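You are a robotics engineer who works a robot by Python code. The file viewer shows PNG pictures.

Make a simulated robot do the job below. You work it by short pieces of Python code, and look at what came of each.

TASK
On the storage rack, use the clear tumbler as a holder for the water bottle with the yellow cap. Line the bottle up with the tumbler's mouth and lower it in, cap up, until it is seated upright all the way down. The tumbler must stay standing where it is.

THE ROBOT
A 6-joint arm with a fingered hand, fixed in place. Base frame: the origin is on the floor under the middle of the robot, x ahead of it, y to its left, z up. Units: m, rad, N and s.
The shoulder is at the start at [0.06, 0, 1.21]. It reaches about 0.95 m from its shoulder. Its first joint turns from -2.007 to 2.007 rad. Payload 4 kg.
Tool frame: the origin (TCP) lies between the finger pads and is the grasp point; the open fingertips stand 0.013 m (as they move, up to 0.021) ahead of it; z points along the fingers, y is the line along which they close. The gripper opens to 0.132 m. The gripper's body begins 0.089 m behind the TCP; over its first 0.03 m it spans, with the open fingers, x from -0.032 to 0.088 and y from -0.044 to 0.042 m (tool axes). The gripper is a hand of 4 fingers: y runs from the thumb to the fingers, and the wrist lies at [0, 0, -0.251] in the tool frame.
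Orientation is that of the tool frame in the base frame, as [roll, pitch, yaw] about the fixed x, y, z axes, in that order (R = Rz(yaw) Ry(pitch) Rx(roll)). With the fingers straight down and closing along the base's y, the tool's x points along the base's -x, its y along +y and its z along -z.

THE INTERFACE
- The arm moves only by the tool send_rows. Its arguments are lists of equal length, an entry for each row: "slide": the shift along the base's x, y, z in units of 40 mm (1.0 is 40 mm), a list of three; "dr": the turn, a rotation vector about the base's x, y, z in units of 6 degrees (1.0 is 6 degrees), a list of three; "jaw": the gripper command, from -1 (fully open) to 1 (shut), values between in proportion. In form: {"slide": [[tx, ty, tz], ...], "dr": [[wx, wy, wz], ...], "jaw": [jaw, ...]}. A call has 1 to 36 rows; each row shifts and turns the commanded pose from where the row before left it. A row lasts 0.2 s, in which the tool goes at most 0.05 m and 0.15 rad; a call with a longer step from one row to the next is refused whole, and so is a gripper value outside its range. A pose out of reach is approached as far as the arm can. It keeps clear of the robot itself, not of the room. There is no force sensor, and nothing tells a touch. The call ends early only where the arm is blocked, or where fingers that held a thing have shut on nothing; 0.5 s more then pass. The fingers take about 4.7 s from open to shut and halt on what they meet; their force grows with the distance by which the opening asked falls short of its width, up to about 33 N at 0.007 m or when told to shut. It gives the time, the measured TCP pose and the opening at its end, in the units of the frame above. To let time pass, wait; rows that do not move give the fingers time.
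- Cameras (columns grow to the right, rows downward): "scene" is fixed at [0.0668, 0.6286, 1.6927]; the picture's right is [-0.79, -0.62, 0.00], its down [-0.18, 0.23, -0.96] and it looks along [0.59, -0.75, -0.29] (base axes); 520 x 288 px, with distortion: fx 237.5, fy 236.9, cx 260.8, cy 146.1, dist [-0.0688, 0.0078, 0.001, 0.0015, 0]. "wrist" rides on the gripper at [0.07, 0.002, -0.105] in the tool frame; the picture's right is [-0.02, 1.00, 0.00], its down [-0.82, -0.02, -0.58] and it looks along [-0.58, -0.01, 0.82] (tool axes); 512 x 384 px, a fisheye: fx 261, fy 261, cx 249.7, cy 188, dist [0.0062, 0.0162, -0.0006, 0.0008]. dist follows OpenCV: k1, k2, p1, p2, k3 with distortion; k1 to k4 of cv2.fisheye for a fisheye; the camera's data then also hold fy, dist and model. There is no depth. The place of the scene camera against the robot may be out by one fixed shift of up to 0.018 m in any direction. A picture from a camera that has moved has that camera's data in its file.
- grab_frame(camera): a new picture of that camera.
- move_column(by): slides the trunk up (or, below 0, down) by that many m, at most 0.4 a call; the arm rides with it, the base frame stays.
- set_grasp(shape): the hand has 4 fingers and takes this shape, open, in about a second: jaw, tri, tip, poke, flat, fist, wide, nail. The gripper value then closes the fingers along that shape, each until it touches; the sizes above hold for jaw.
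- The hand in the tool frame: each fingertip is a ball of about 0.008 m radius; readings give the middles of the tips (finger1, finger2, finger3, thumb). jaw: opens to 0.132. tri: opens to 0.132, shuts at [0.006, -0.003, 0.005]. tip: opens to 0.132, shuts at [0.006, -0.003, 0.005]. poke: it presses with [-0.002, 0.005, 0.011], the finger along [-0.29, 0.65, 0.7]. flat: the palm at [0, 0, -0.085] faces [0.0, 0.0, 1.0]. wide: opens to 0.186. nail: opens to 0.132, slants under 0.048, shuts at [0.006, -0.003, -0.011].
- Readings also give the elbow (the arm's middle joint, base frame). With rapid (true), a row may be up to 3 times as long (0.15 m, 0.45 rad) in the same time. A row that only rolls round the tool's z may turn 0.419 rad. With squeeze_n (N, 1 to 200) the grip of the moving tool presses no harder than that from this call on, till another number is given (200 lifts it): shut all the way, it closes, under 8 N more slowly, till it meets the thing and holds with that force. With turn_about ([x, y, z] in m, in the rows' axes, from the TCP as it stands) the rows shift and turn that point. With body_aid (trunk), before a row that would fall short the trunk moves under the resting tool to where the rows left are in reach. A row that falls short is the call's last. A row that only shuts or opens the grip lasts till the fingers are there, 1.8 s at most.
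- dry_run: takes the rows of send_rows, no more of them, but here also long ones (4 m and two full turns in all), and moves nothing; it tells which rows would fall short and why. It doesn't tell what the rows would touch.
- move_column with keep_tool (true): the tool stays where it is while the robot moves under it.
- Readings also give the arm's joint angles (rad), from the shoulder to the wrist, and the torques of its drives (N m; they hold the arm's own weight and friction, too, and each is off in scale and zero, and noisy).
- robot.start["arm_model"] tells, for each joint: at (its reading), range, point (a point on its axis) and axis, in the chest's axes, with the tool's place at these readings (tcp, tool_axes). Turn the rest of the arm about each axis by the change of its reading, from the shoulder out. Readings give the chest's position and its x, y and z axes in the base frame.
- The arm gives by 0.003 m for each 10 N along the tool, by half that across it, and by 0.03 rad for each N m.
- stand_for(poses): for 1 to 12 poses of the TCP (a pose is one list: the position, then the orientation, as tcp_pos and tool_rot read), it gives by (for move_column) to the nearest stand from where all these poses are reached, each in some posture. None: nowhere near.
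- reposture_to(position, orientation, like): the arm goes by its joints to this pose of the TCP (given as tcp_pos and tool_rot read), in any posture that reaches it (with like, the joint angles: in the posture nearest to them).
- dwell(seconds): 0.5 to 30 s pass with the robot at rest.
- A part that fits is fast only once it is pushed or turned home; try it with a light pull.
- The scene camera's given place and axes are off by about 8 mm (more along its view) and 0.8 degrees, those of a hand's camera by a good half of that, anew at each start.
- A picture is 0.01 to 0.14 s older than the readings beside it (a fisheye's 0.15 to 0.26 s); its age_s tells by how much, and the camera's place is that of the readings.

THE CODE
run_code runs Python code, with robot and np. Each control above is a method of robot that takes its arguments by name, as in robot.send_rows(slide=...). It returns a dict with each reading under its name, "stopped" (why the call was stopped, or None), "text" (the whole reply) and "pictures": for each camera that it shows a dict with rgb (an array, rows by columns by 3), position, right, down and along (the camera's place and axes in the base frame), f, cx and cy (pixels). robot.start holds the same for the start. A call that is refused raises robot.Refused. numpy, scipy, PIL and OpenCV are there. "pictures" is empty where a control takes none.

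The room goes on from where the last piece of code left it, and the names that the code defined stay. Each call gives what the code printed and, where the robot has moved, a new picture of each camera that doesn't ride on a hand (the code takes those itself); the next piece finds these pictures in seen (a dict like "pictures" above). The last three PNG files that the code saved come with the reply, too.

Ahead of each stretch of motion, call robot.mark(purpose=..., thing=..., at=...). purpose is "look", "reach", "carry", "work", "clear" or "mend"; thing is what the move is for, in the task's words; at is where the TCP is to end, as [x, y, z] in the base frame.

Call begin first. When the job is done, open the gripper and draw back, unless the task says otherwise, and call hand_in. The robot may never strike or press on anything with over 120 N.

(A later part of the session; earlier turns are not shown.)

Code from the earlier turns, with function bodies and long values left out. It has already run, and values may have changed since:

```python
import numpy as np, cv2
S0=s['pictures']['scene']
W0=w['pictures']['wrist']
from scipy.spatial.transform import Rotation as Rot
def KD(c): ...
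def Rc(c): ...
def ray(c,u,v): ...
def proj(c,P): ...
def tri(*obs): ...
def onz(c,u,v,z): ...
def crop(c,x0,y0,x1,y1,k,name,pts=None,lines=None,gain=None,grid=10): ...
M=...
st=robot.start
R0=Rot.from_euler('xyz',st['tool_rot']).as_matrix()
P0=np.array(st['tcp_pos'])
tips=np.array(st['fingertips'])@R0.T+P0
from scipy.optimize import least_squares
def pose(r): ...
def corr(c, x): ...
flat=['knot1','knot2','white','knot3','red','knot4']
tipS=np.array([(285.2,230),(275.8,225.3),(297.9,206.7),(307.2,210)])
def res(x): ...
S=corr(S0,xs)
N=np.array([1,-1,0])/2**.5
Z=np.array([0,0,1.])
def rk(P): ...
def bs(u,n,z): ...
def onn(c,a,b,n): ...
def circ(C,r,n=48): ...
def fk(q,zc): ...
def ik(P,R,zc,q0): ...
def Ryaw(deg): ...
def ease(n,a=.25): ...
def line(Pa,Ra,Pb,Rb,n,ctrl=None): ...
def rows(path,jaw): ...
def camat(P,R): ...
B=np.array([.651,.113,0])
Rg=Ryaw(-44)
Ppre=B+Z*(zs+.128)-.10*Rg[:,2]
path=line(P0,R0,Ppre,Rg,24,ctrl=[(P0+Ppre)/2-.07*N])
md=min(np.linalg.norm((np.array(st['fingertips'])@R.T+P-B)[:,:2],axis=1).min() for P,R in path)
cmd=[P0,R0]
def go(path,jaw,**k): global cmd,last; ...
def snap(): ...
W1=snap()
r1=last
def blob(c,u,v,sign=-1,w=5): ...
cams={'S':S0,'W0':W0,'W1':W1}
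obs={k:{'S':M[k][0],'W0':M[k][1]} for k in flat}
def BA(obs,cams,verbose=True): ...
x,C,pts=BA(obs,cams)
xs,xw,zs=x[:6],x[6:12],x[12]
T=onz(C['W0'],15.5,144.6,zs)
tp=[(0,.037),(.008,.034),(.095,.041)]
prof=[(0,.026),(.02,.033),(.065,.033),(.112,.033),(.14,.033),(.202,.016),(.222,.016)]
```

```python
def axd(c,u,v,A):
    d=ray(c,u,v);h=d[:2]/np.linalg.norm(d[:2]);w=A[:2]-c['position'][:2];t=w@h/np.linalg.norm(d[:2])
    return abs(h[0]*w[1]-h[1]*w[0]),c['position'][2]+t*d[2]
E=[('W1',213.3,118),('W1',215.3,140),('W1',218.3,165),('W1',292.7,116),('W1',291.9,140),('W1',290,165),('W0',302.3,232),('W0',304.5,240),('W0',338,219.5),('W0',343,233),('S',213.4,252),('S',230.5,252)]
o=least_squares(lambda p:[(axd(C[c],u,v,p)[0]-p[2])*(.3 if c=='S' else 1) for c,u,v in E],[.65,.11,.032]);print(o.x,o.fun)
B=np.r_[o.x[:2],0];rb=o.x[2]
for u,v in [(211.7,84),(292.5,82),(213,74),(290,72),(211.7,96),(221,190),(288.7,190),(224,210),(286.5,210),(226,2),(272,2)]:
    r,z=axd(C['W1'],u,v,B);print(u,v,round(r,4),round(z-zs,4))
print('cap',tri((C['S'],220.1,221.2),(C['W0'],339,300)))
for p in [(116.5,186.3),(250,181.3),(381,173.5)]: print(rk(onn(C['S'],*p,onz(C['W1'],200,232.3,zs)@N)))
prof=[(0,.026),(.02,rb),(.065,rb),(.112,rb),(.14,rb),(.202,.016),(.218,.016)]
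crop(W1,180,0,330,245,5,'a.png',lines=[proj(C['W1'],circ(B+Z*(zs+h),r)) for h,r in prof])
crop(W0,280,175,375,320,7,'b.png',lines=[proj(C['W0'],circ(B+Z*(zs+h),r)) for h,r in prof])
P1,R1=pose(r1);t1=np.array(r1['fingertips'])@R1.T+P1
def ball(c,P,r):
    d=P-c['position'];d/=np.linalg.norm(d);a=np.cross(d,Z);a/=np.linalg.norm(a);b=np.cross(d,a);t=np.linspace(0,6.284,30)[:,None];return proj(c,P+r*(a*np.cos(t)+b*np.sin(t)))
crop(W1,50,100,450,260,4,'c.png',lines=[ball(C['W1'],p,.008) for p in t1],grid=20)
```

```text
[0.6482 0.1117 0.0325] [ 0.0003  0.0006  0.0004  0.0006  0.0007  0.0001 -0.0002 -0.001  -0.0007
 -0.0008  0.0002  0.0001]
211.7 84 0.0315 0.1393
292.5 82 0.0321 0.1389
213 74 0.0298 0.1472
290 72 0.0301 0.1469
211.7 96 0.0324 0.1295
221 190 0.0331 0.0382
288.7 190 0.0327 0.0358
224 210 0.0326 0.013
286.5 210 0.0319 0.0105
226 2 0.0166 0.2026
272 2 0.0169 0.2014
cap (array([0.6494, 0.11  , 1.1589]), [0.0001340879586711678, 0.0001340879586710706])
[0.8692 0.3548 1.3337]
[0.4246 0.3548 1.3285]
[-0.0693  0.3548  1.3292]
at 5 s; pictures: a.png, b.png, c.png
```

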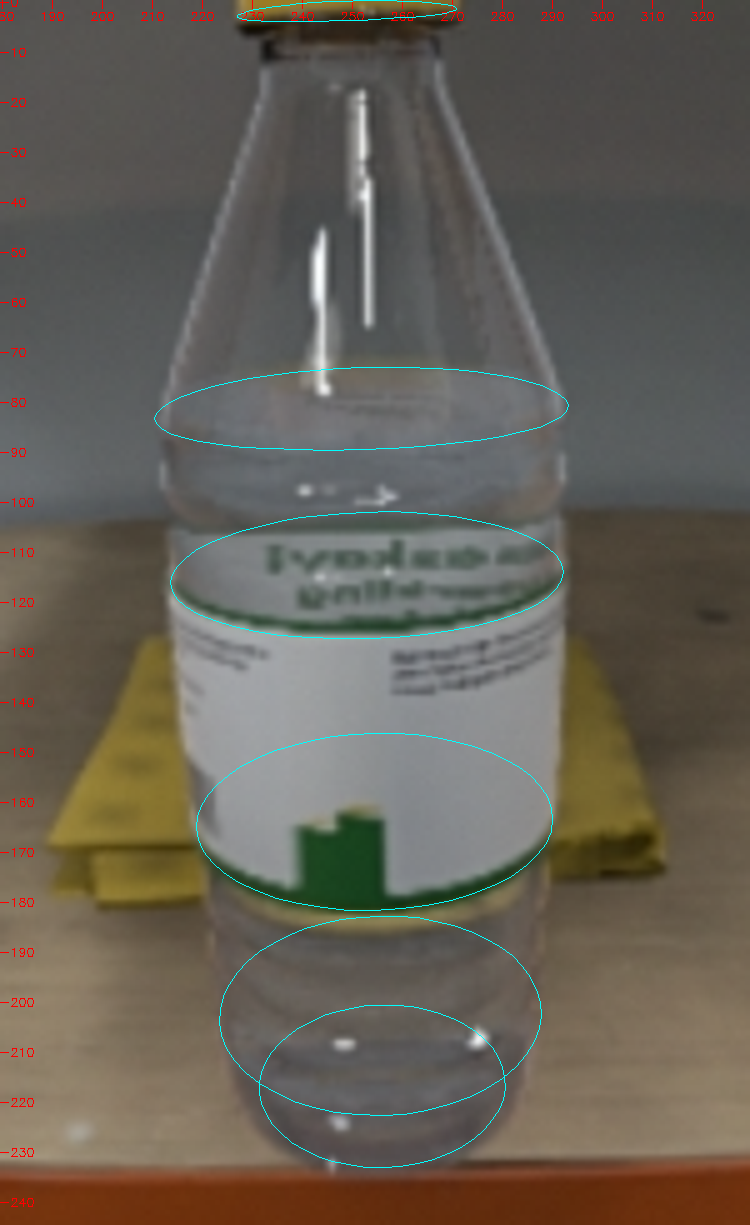

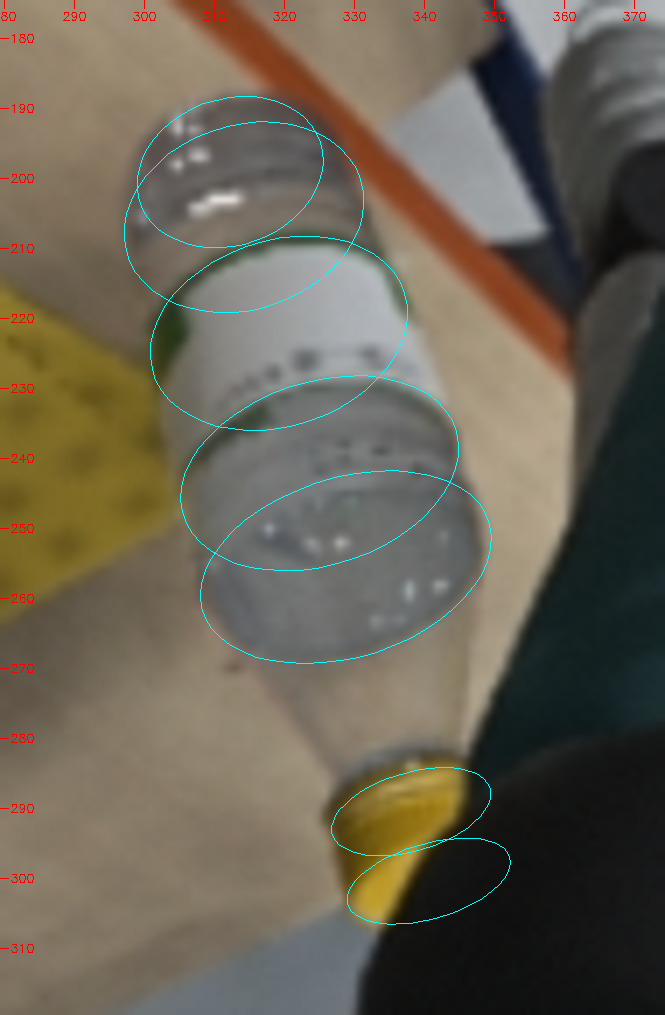

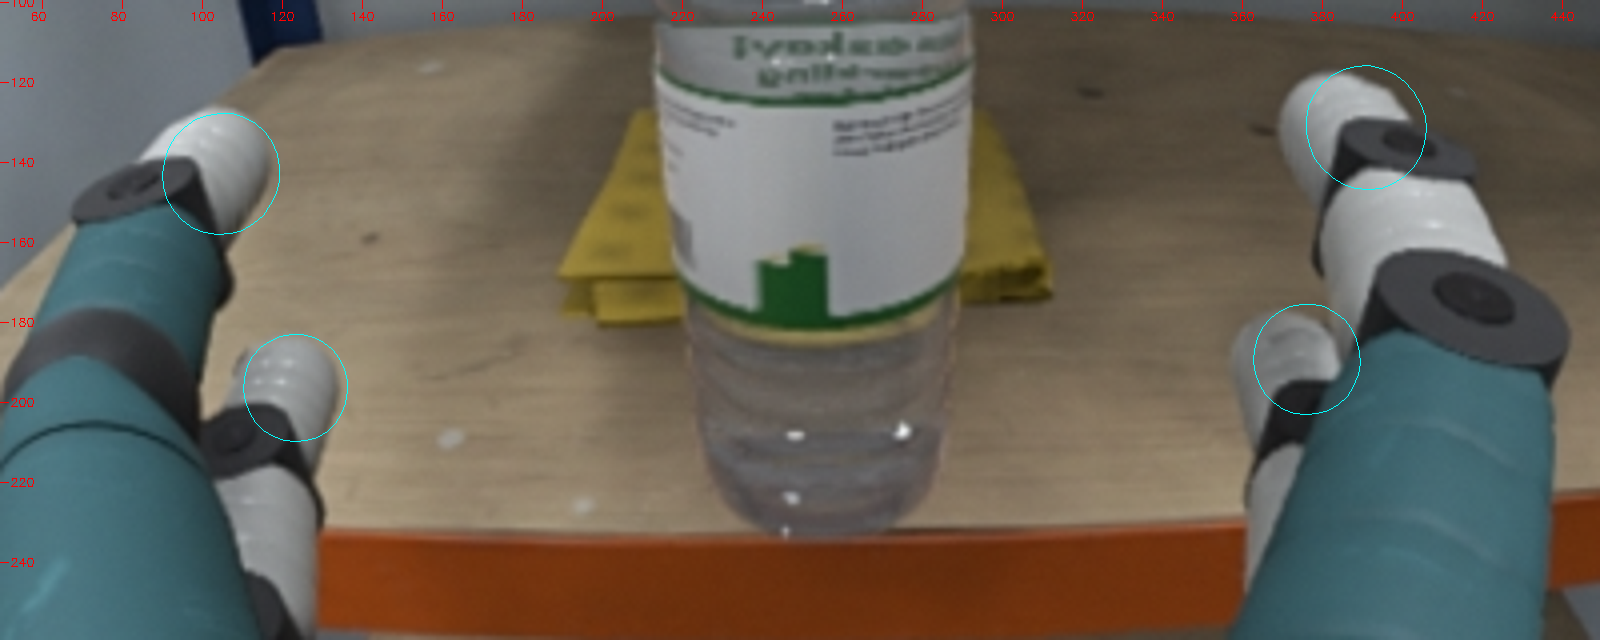

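```python
robot.mark(purpose='reach',thing='water bottle with the yellow cap',at=(B+Z*(zs+.12)).tolist())
last=robot.move_column(by=-.33,keep_tool=True);print(last['text'])
P,R=pose(last);print(P-cmd[0],np.degrees(Rot.from_matrix(R@cmd[1].T).as_rotvec()))
W2=snap();r2=last
crop(W2,0,0,512,384,2,'a.png',grid=50)
```

```text
clock: 10.7
tcp_pos: [0.5795, 0.1824, 1.0612]
tool_rot: [0.079, -1.568, 2.293]
gripper_width: 0.1316
shape: jaw
fingertips: [[0.0182, 0.0746, 0.0053], [-0.0179, 0.0741, 0.0048], [-0.0181, -0.0738, 0.0056], [0.0176, -0.0734, 0.0048]]
joint angles: [-0.813, 0.518, 0.0, 1.665, -1.567, 1.583, -2.529]
joint torques: [1.29, -16.44, -0.38, -5.8, -1.03, 0.53, 0.05]
elbow: [0.2153, 0.163, 1.2007]
trunk travel left (down, up): [-0.587, 0.403]
chest position: [-0.001, -0.0003, 0.8819]
chest axes: [[1.0, 0.0, 0.0], [0.0, 1.0, 0.0], [0.0, 0.0, 1.0]]
[ 0.0004 -0.0001  0.0016] [-0.1201 -0.106  -0.0944]
at 11 s; pictures: scene, a.png
```

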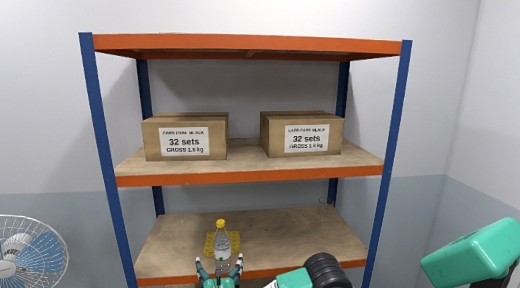

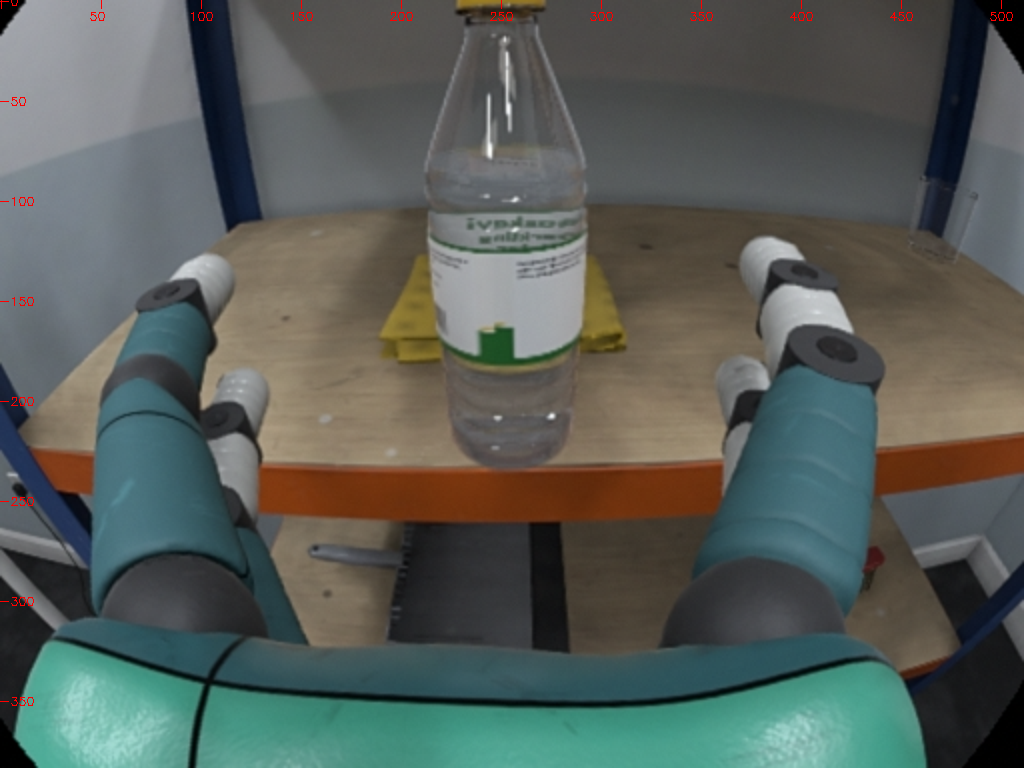

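```python
S2=seen['scene']
cams['W2']=W2
for k in obs:
    if 'W1' in obs[k]:
        obs[k]['W2']=blob(W2,*obs[k]['W1'],sign=1 if 'white' in k else -1);print(k,obs[k]['W2']-obs[k]['W1'])
for c,r in ((W0,st),(W1,r1),(W2,r2)):
    P,R=pose(r);print(R.T@(c['position']-P),Rot.from_matrix(R.T@Rc(c)).as_rotvec())
print(W2['position']-W1['position'],np.degrees(Rot.from_matrix(Rc(W2)@Rc(W1).T).as_rotvec()))
print(robot.grab_frame(camera='wrist')['text'])
```

```text
knot1 [0.2658 0.1832]
knot2 [0 0]
white [ 0.4152 -0.3353]
red [ 0.2367 -0.4617]
knot4 [ 0.044  -0.9452]
white3 [-0.0028 -0.2923]
[ 0.0676  0.0028 -0.1044] [-0.4755 -0.4895  1.5399]
[ 0.0695  0.0018 -0.1053] [-0.4761 -0.491   1.5392]
[ 0.0696  0.0006 -0.1062] [-0.4759 -0.4879  1.5408]
[ 0.     -0.0008  0.002 ] [ 0.1231  0.0175 -0.0068]
taken
at 11 s; pictures: none, as the robot has not moved
```

```python
W0['pose']=pose(st);W1['pose']=pose(r1);W2['pose']=pose(r2)
mP=np.array([.0695,.0019,-.1052]);mR=Rot.from_rotvec([-.4758,-.4895,1.540]).as_matrix()
def setcam(c,P,R):
    d=dict(c);d['position']=P;d['right'],d['down'],d['along']=R.T;return d
WT=setcam(W0,mP,mR)
def avg(c):
    P,R=c['pose'];return setcam(c,(c['position']+P+R@mP)/2,Rot.from_matrix([Rc(c),R@mR]).mean().as_matrix())
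tipT=np.array([[.018,.074,.005],[-.018,.074,.005],[-.018,-.074,.005],[.018,-.074,.005]])
tipW=np.array([(384.5,132.3),(370.5,190.5),(121.2,196.5),(102.3,141.3)])
def BA(obs,cams,verbose=True):
    ks=list(obs);ws=[c for c in cams if c!='S'];nw=len(ws);A={c:avg(cams[c]) for c in ws}
    def CC(x):
        d={'S':corr(cams['S'],x[:6])}
        for i,c in enumerate(ws): d[c]=corr(A[c],x[6:12]+x[13+6*i:19+6*i])
        return d
    def res(x):
        C=CC(x);z=x[12];r=[x[:3]/.01,x[3:6]/.009,x[6:9]/.004,x[9:12]/.008,(x[13:13+6*nw].reshape(-1,6)/np.array([.0007]*3+[.002]*3)).ravel()]
        for i,k in enumerate(ks):
            P=np.r_[x[13+6*nw+2*i:15+6*nw+2*i],z]
            for c,p in obs[k].items(): r.append((proj(C[c],P)[0]-p)/.25)
        r.append((proj(C['S'],tips)-tipS).ravel()/.7)
        r.append((proj(corr(WT,x[6:12]),tipT)-tipW).ravel()/2)
        return np.concatenate(r)
    x0=np.r_[np.zeros(12),.94,np.zeros(6*nw),np.concatenate([onz(cams[list(obs[k])[0]],*list(obs[k].values())[0],.94)[:2] for k in ks])]
    o=least_squares(res,x0,x_scale=.01);x=o.x;C=CC(x)
    pts={k:np.r_[x[13+6*nw+2*i:15+6*nw+2*i],x[12]] for i,k in enumerate(ks)}
    if verbose:
        print(o.cost,x[:13]);print(np.sqrt(np.diag(np.linalg.inv(o.jac.T@o.jac)))[:13]);print(o.fun[-16:].round(1))
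        for k in ks: print(k,pts[k],{c:(proj(C[c],pts[k])[0]-p).round(1).tolist() for c,p in obs[k].items()})
    return x,C,pts
obs['knot2'].pop('W2')
x,C,pts=BA(obs,cams);xs,xw,zs=x[:6],x[6:12],x[12]
o=least_squares(lambda p:[(axd(C[c],u,v,p)[0]-p[2])*(.3 if c=='S' else 1) for c,u,v in E],[.65,.11,.032]);print(o.x,o.fun)
print('cap',tri((C['S'],220.1,221.2),(C['W0'],339,300)),tri((C['W1'],249,3),(C['W0'],336.5,289)))
print('rim',tri((C['W1'],473.6,92),(C['S'],326,199.7)),onz(C['W0'],15.5,144.6,zs))
```

```text
14.175423384663027 [ 0.0058  0.0137  0.0093  0.0072  0.0093 -0.0005  0.0042  0.0047 -0.0021
 -0.0032 -0.0042  0.0104  0.9461]
[0.0031 0.0032 0.004  0.003  0.0029 0.0026 0.0007 0.0006 0.001  0.0021
 0.0021 0.0026 0.0017]
[-0.1  0.2 -0.2  0.6  0.3  0.3 -0.6 -0.1  0.2 -0.1  0.4 -0.7  0.  -0.1
  0.2  0.6]
knot1 [ 0.7394 -0.1695  0.9461] {'S': [0.1, 0.1], 'W0': [0.1, -0.1], 'W1': [0.1, 0.1], 'W2': [-0.1, -0.5]}
knot2 [ 0.6572 -0.1925  0.9461] {'S': [0.1, -0.0], 'W0': [0.0, -0.0], 'W1': [-0.0, 0.0]}
white [1.0484 0.0259 0.9461] {'S': [-0.0, -0.0], 'W0': [-0.0, 0.1], 'W1': [0.1, 0.1], 'W2': [-0.1, 0.1]}
knot3 [ 0.4532 -0.4285  0.9461] {'S': [-0.1, -0.1], 'W0': [0.0, -0.1]}
red [0.8676 0.1421 0.9461] {'S': [0.0, -0.2], 'W0': [-0.1, -0.1], 'W1': [-0.0, -0.1], 'W2': [-0.0, 0.2]}
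knot4 [ 0.3965 -0.4728  0.9461] {'S': [-0.0, 0.1], 'W0': [-0.1, 0.1], 'W1': [-0.1, -0.1], 'W2': [0.1, 0.4]}
white3 [0.7285 0.1788 0.9461] {'S': [0.0, 0.1], 'W1': [-0.1, -0.1], 'W2': [0.1, 0.1]}
[0.6447 0.1123 0.0323] [ 0.0003  0.0005  0.0003  0.0005  0.0007  0.0001 -0.0001 -0.0009 -0.0007
 -0.0007  0.0003  0.    ]
cap (array([0.6465, 0.111 , 1.1608]), [0.00036541257999992734, 0.00036541258000006584]) (array([0.6453, 0.111 , 1.1448]), [0.0006392087144295949, 0.0006392087144294819])
rim (array([ 0.4798, -0.5005,  1.0362]), [0.00039321937835896264, 0.0003932193783590173]) [ 0.4831 -0.4984  0.9461]
at 11 s; pictures: none, as the robot has not moved
```

```python
B=np.array([.6452,.1113,0]);Pg=B+Z*1.0645
robot.mark(purpose='reach',thing='water bottle with the yellow cap',at=Pg.tolist())
go(line(*cmd,Pg,Rg,8),np.linspace(-.93,-.36,8))
W3=snap();r3=last
c3=corr(avg(W3),xw)
prof=[(0,.027),(.064,.032),(.112,.032),(.139,.032)]
crop(W3,0,0,512,384,2,'a.png',grid=50,lines=[proj(c3,circ(B+Z*(zs+h),r)) for h,r in prof])
```

```text
clock: 12.7
tcp_pos: [0.6441, 0.1114, 1.0652]
tool_rot: [0.227, -1.568, 2.144]
gripper_width: 0.0872
shape: jaw
fingertips: [[0.0177, 0.0512, 0.0058], [-0.0179, 0.0511, 0.0065], [-0.0176, -0.0509, 0.0063], [0.0176, -0.0528, 0.0045]]
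joint angles: [-0.616, 0.522, 0.0, 1.648, -1.679, 1.421, -2.536]
joint torques: [0.89, -18.0, -0.47, -6.08, -1.05, 0.42, 0.03]
elbow: [0.245, 0.1313, 1.2024]
joints allow a turn about the tool's z of: [5.411, -0.349]
trunk travel left (down, up): [-0.587, 0.403]
chest position: [-0.001, -0.0003, 0.882]
chest axes: [[1.0, 0.0, 0.0], [0.0, 1.0, 0.0], [0.0, 0.0, 1.0]]
err [-0.0011  0.0001  0.0007] [-0.1345 -0.0871 -0.1517]
at 13 s; pictures: scene, a.png
```

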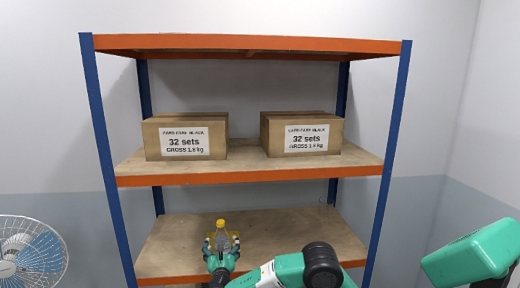

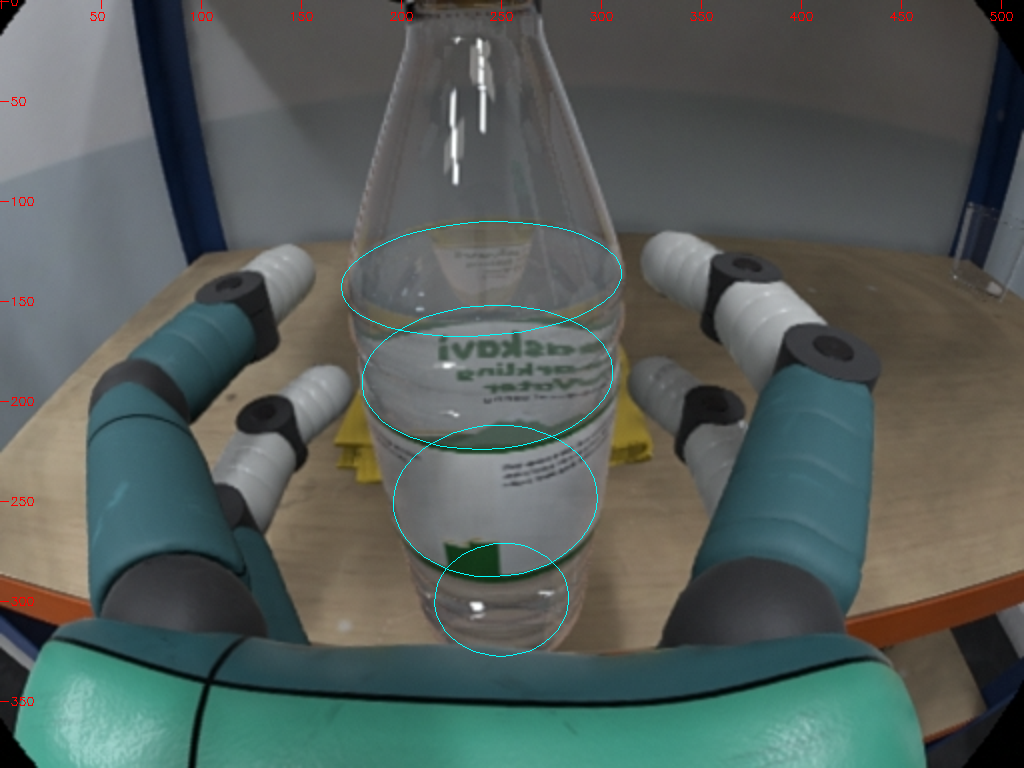

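```python
go([tuple(cmd)]*2,1,squeeze_n=24)
W4=snap();r4=last
crop(W4,0,0,512,384,2,'a.png',grid=50,lines=[proj(c3,circ(B+Z*(zs+h),r)) for h,r in prof])
crop(W3,452,85,512,165,12,'b.png',gain=1)
```

```text
clock: 14.8
tcp_pos: [0.6443, 0.1112, 1.0656]
tool_rot: [0.019, -1.566, 2.352]
gripper_width: 0.0521
shape: jaw
fingertips: [[0.018, 0.0339, 0.004], [-0.0189, 0.0341, 0.0052], [-0.0171, -0.0332, 0.0038], [0.0193, -0.0342, 0.0042]]
joint angles: [-0.616, 0.522, 0.0, 1.646, -1.681, 1.421, -2.536]
joint torques: [0.71, -16.16, -0.3, -5.88, -0.62, 0.36, 0.0]
elbow: [0.245, 0.1313, 1.2024]
joints allow a turn about the tool's z of: [5.411, -0.349]
trunk travel left (down, up): [-0.587, 0.403]
chest position: [-0.001, -0.0004, 0.882]
chest axes: [[1.0, 0.0, 0.0], [0.0, 1.0, 0.0001], [0.0, -0.0001, 1.0]]
err [-0.0009 -0.0001  0.0011] [-0.1949 -0.1938 -0.1517]
at 15 s; pictures: scene, a.png, b.png
```

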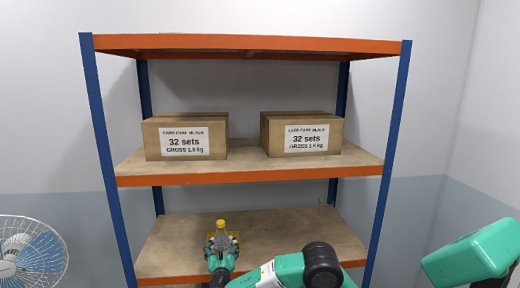

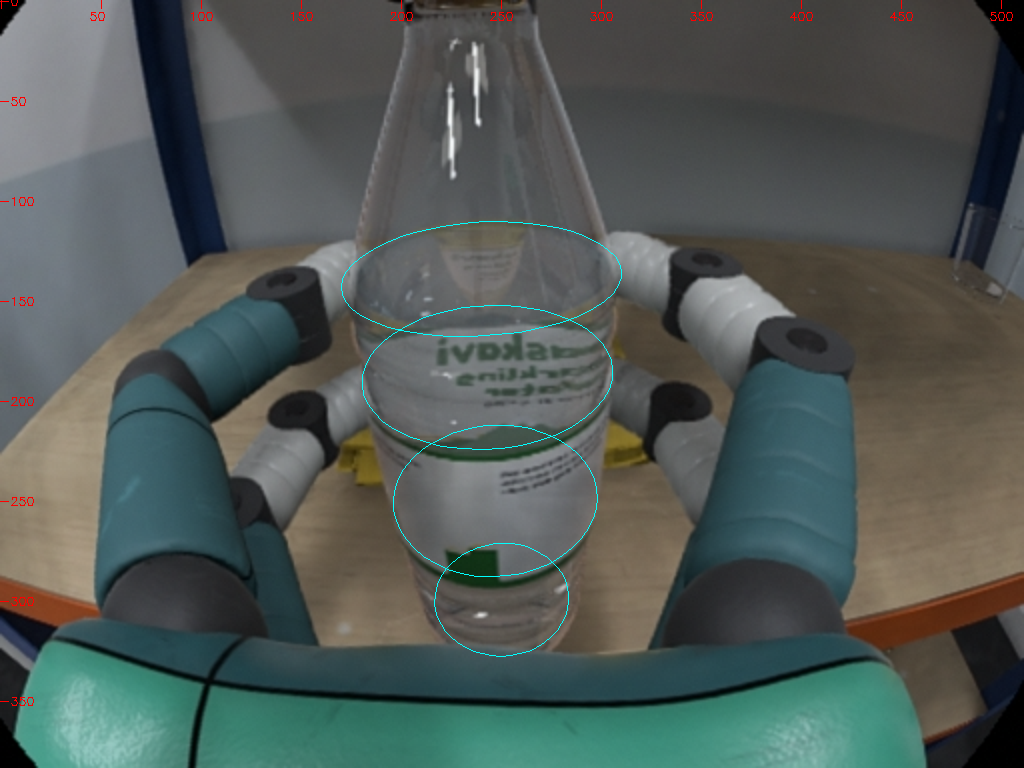

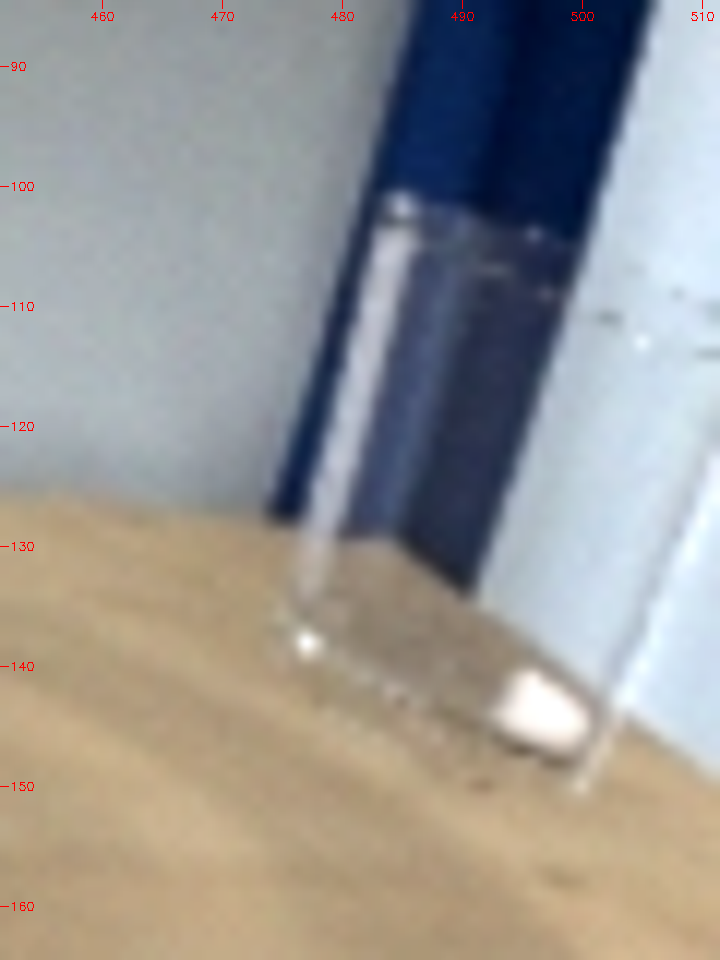

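```python
crop(W3,150,90,340,335,5,'a.png')
crop(W4,150,90,340,335,5,'b.png')
```

```text
at 15 s; pictures: a.png, b.png
```

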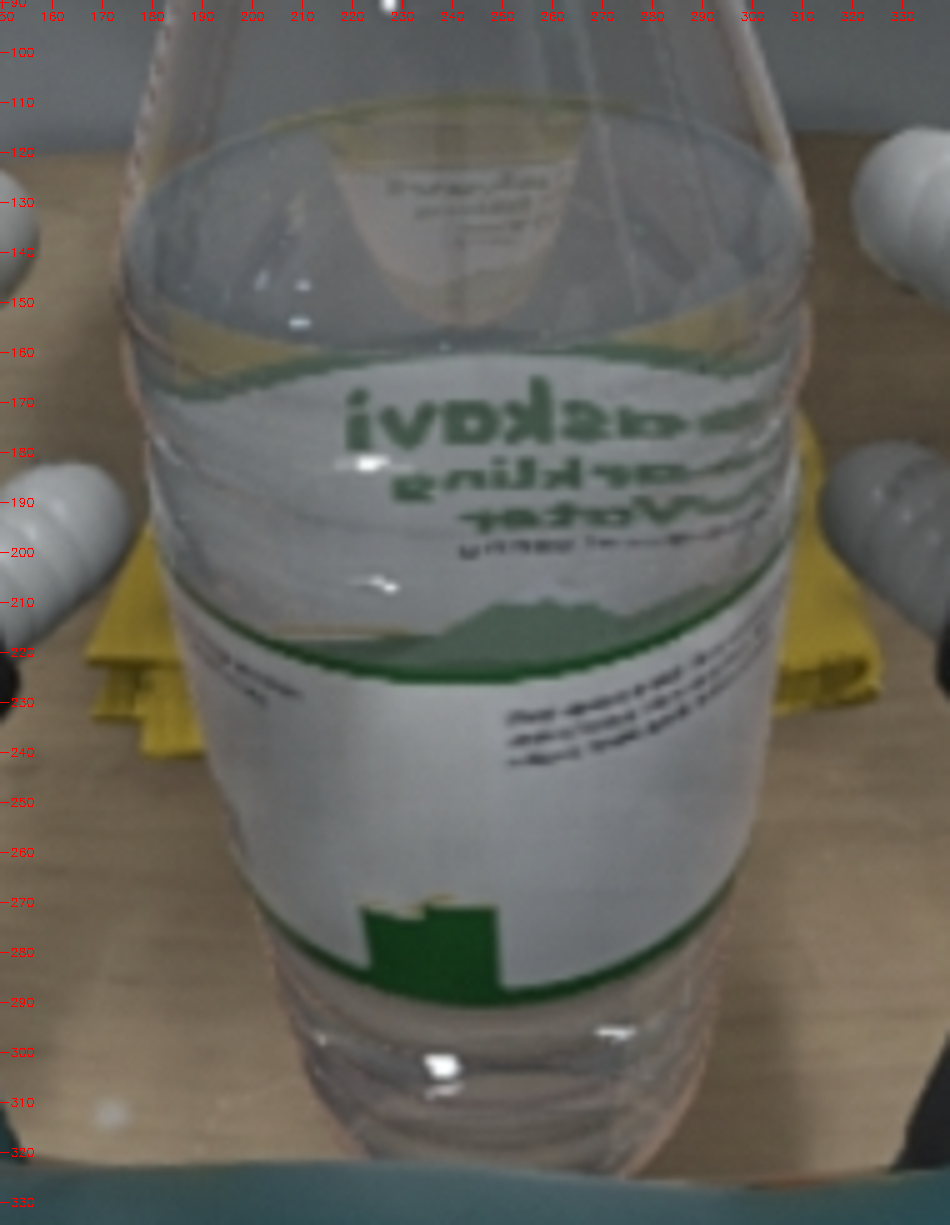

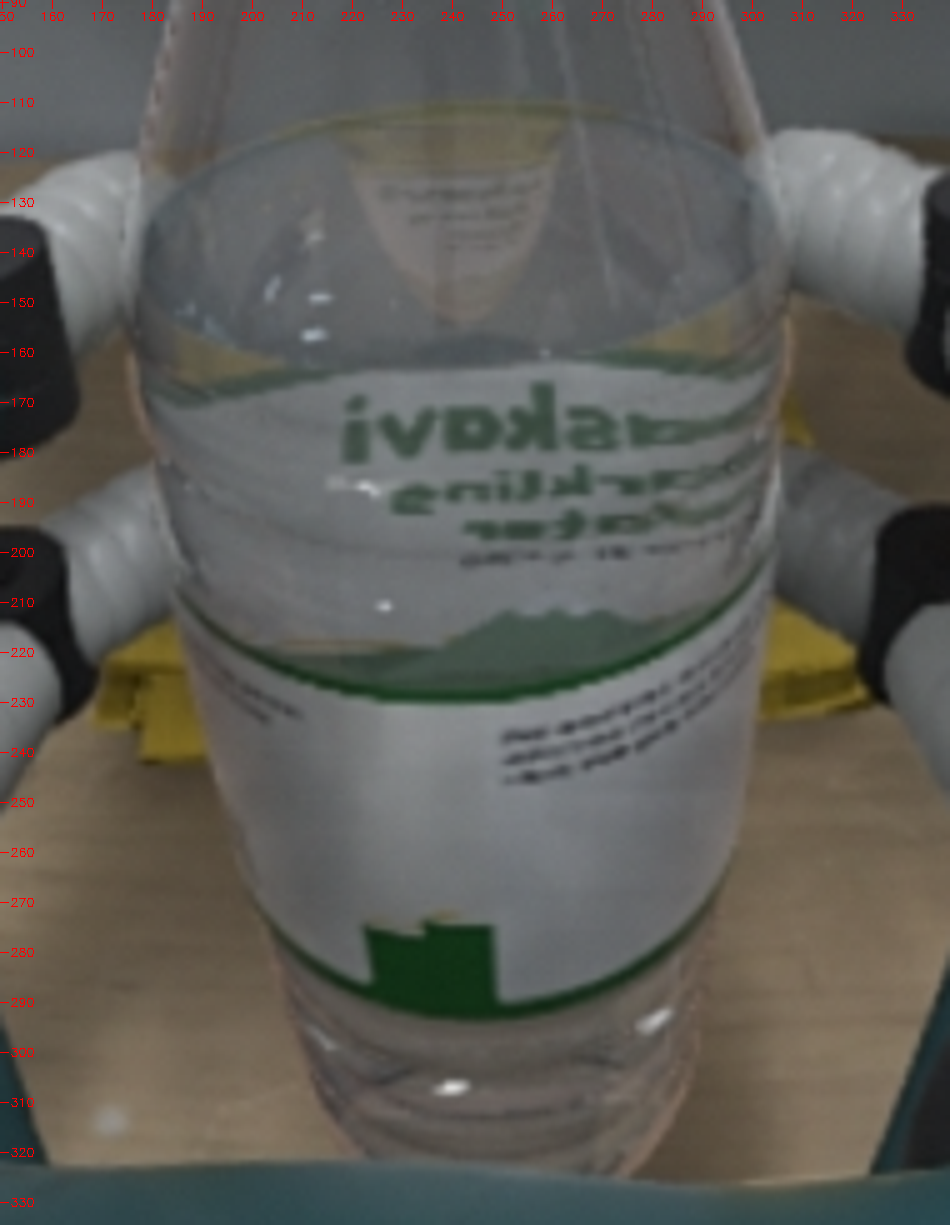

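```python
def bez(Pa,Ra,Pb,Rb,n,ctrl,a=.25):
    t=np.linspace(0,1,400)[:,None];Cc=[np.array(c,float)[None] for c in [Pa]+ctrl+[Pb]]
    while len(Cc)>1: Cc=[p*(1-t)+q*t for p,q in zip(Cc[:-1],Cc[1:])]
    X=Cc[0];L=np.r_[0,np.cumsum(np.linalg.norm(np.diff(X,axis=0),axis=1))];rv=Rot.from_matrix(Rb@Ra.T).as_rotvec();out=[]
    for s in ease(n,a):
        P=np.array([np.interp(s*L[-1],L,X[:,i]) for i in range(3)])
        f=np.linalg.norm((P-Pa)[:2])/np.linalg.norm((Pb-Pa)[:2]);out.append((P,Rot.from_rotvec(rv*f).as_matrix()@Ra))
    return out
T=np.array([.481,-.4995,0]);Rt=Ryaw(-62)
dirn=(T-B)/np.linalg.norm(T-B)
Pn=T-.075*dirn+Z*1.178
path=bez(*cmd,Pn,Rt,22,[Pg+Z*.13,B+.12*dirn+Z*1.178],a=.35)
q=np.array(last['joint angles'])
for P,R in path[::2]:
    q=ik(P,R,.882,q);p=fk(q,.882)[2];print(rk(P).round(3),q.round(2),rk(p[3]).round(2),rk(p[4]).round(2),rk(p[5]).round(2))
print(robot.dry_run(**rows(path,1))['text'])
c=corr(setcam(W4,Pn+Rt@mP,Rt@mR),xw)
crop(W4,0,0,512,384,2,'a.png',grid=50,lines=[proj(c,circ(T+Z*(zs+h),r)) for h,r in [(0,.036),(.09,.04)]])
```

```text
[0.535 0.378 1.064] [-0.62  0.52 -0.    1.65 -1.68  1.42 -2.54] [0.26 0.08 1.2 ] [0.36 0.1  1.18] [0.53 0.13 1.06]
[0.534 0.378 1.08 ] [-0.61  0.5  -0.    1.62 -1.67  1.41 -2.58] [0.26 0.08 1.21] [0.36 0.1  1.19] [0.53 0.13 1.08]
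[0.524 0.384 1.121] [-0.6   0.44 -0.    1.58 -1.66  1.39 -2.68] [0.24 0.08 1.22] [0.34 0.1  1.21] [0.52 0.13 1.12]
[0.481 0.409 1.158] [-0.53  0.34 -0.    1.62 -1.66  1.35 -2.74] [0.2  0.08 1.24] [0.3  0.11 1.24] [0.49 0.16 1.16]
[0.418 0.445 1.173] [-0.41  0.23 -0.    1.73 -1.69  1.28 -2.73] [0.16 0.09 1.25] [0.26 0.13 1.25] [0.43 0.19 1.17]
[0.353 0.483 1.177] [-0.27  0.15  0.    1.83 -1.74  1.19 -2.7 ] [0.13 0.09 1.26] [0.21 0.14 1.26] [0.38 0.23 1.18]
[0.287 0.52  1.179] [-0.1   0.09 -0.    1.9  -1.81  1.08 -2.66] [0.1  0.09 1.27] [0.18 0.15 1.26] [0.32 0.27 1.18]
[0.222 0.558 1.179] [ 0.09  0.06 -0.    1.93 -1.9   0.96 -2.61] [0.08 0.09 1.27] [0.15 0.17 1.26] [0.27 0.31 1.18]
[0.158 0.595 1.178] [ 0.28  0.07  0.    1.93 -2.    0.83 -2.55] [0.07 0.1  1.27] [0.12 0.19 1.26] [0.21 0.35 1.18]
[0.102 0.627 1.178] [ 0.43  0.1   0.    1.89 -2.09  0.73 -2.48] [0.07 0.11 1.27] [0.1  0.21 1.26] [0.17 0.38 1.18]
[0.065 0.648 1.178] [ 0.53  0.13  0.    1.85 -2.16  0.67 -2.44] [0.06 0.13 1.26] [0.09 0.23 1.26] [0.14 0.41 1.18]
[0.052 0.656 1.178] [ 0.57  0.14  0.    1.84 -2.18  0.65 -2.42] [0.06 0.13 1.26] [0.08 0.23 1.26] [0.13 0.42 1.18]
every row is in reach
fingertips at the last pose, as now bent (base frame): [[0.473, -0.447, 1.196], [0.473, -0.447, 1.16], [0.531, -0.414, 1.16], [0.531, -0.414, 1.197]]
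at 15 s; pictures: scene, a.png
```

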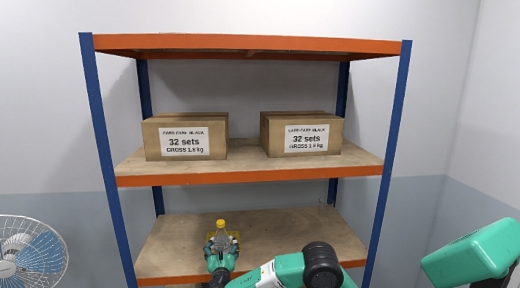

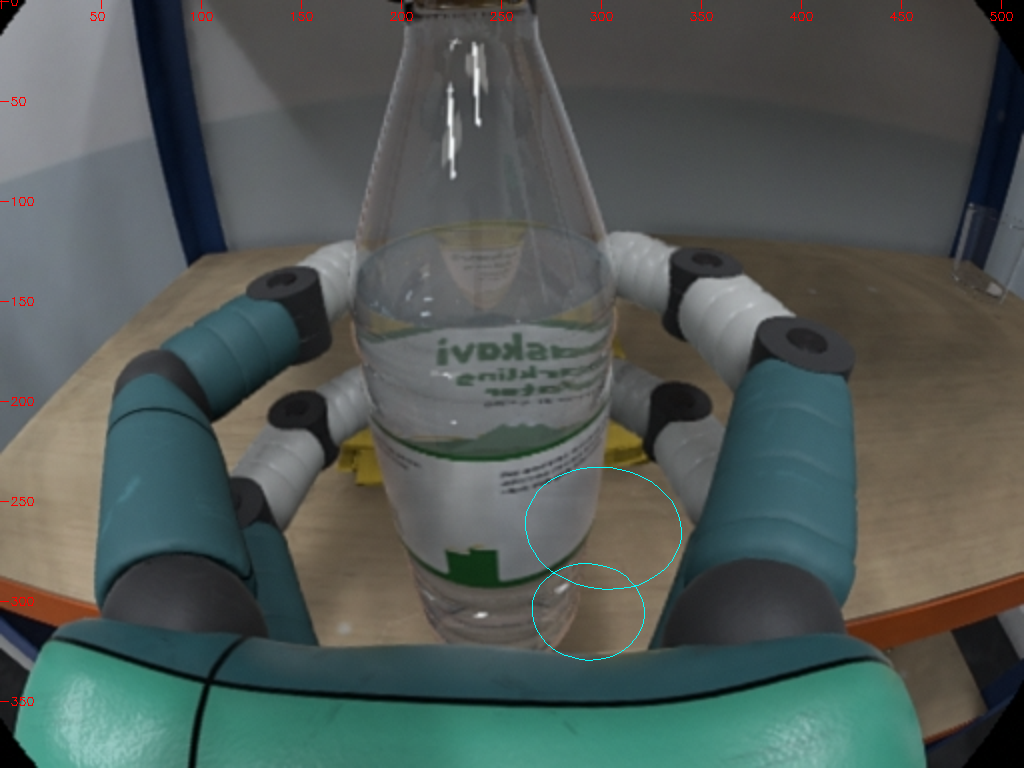

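```python
Pn=T-.075*dirn-.003*Rt[:,1]+Z*1.178
path=bez(*cmd,Pn,Rt,23,[Pg+Z*.13,B+.12*dirn+Z*1.178],a=.35)
robot.mark(purpose='carry',thing='water bottle with the yellow cap',at=(T+Z*1.07).tolist())
go(path,1)
W5=snap();r5=last;c5=corr(avg(W5),xw)
crop(W5,0,0,512,384,2,'a.png',grid=50,lines=[proj(c5,circ(T+Z*(zs+h),r)) for h,r in [(0,.036),(.09,.04)]])
crop(W5,265,215,365,335,10,'b.png',gain=1)
crop(W5,150,90,340,335,5,'c.png')
```

```text
clock: 19.8
tcp_pos: [0.5041, -0.4271, 1.1773]
tool_rot: [2.38, -1.569, -0.316]
gripper_width: 0.0519
shape: jaw
fingertips: [[0.018, 0.0339, 0.004], [-0.0189, 0.0341, 0.0052], [-0.0171, -0.0332, 0.0038], [0.0193, -0.0342, 0.0042]]
joint angles: [0.56, 0.145, 0.0, 1.831, -2.175, 0.644, -2.429]
joint torques: [0.86, -14.42, -0.38, -9.76, -0.94, 1.36, -0.02]
elbow: [0.1392, -0.051, 1.2646]
joints allow a turn about the tool's z of: [5.411, -0.524]
trunk travel left (down, up): [-0.587, 0.403]
chest position: [-0.0007, -0.0005, 0.882]
chest axes: [[1.0, 0.0, -0.0004], [0.0, 1.0, 0.0003], [0.0004, -0.0003, 1.0]]
err [ 0.001  -0.0014 -0.0007] [0.0322 0.0978 0.2585]
at 20 s; pictures: scene, a.png, b.png, c.png
```

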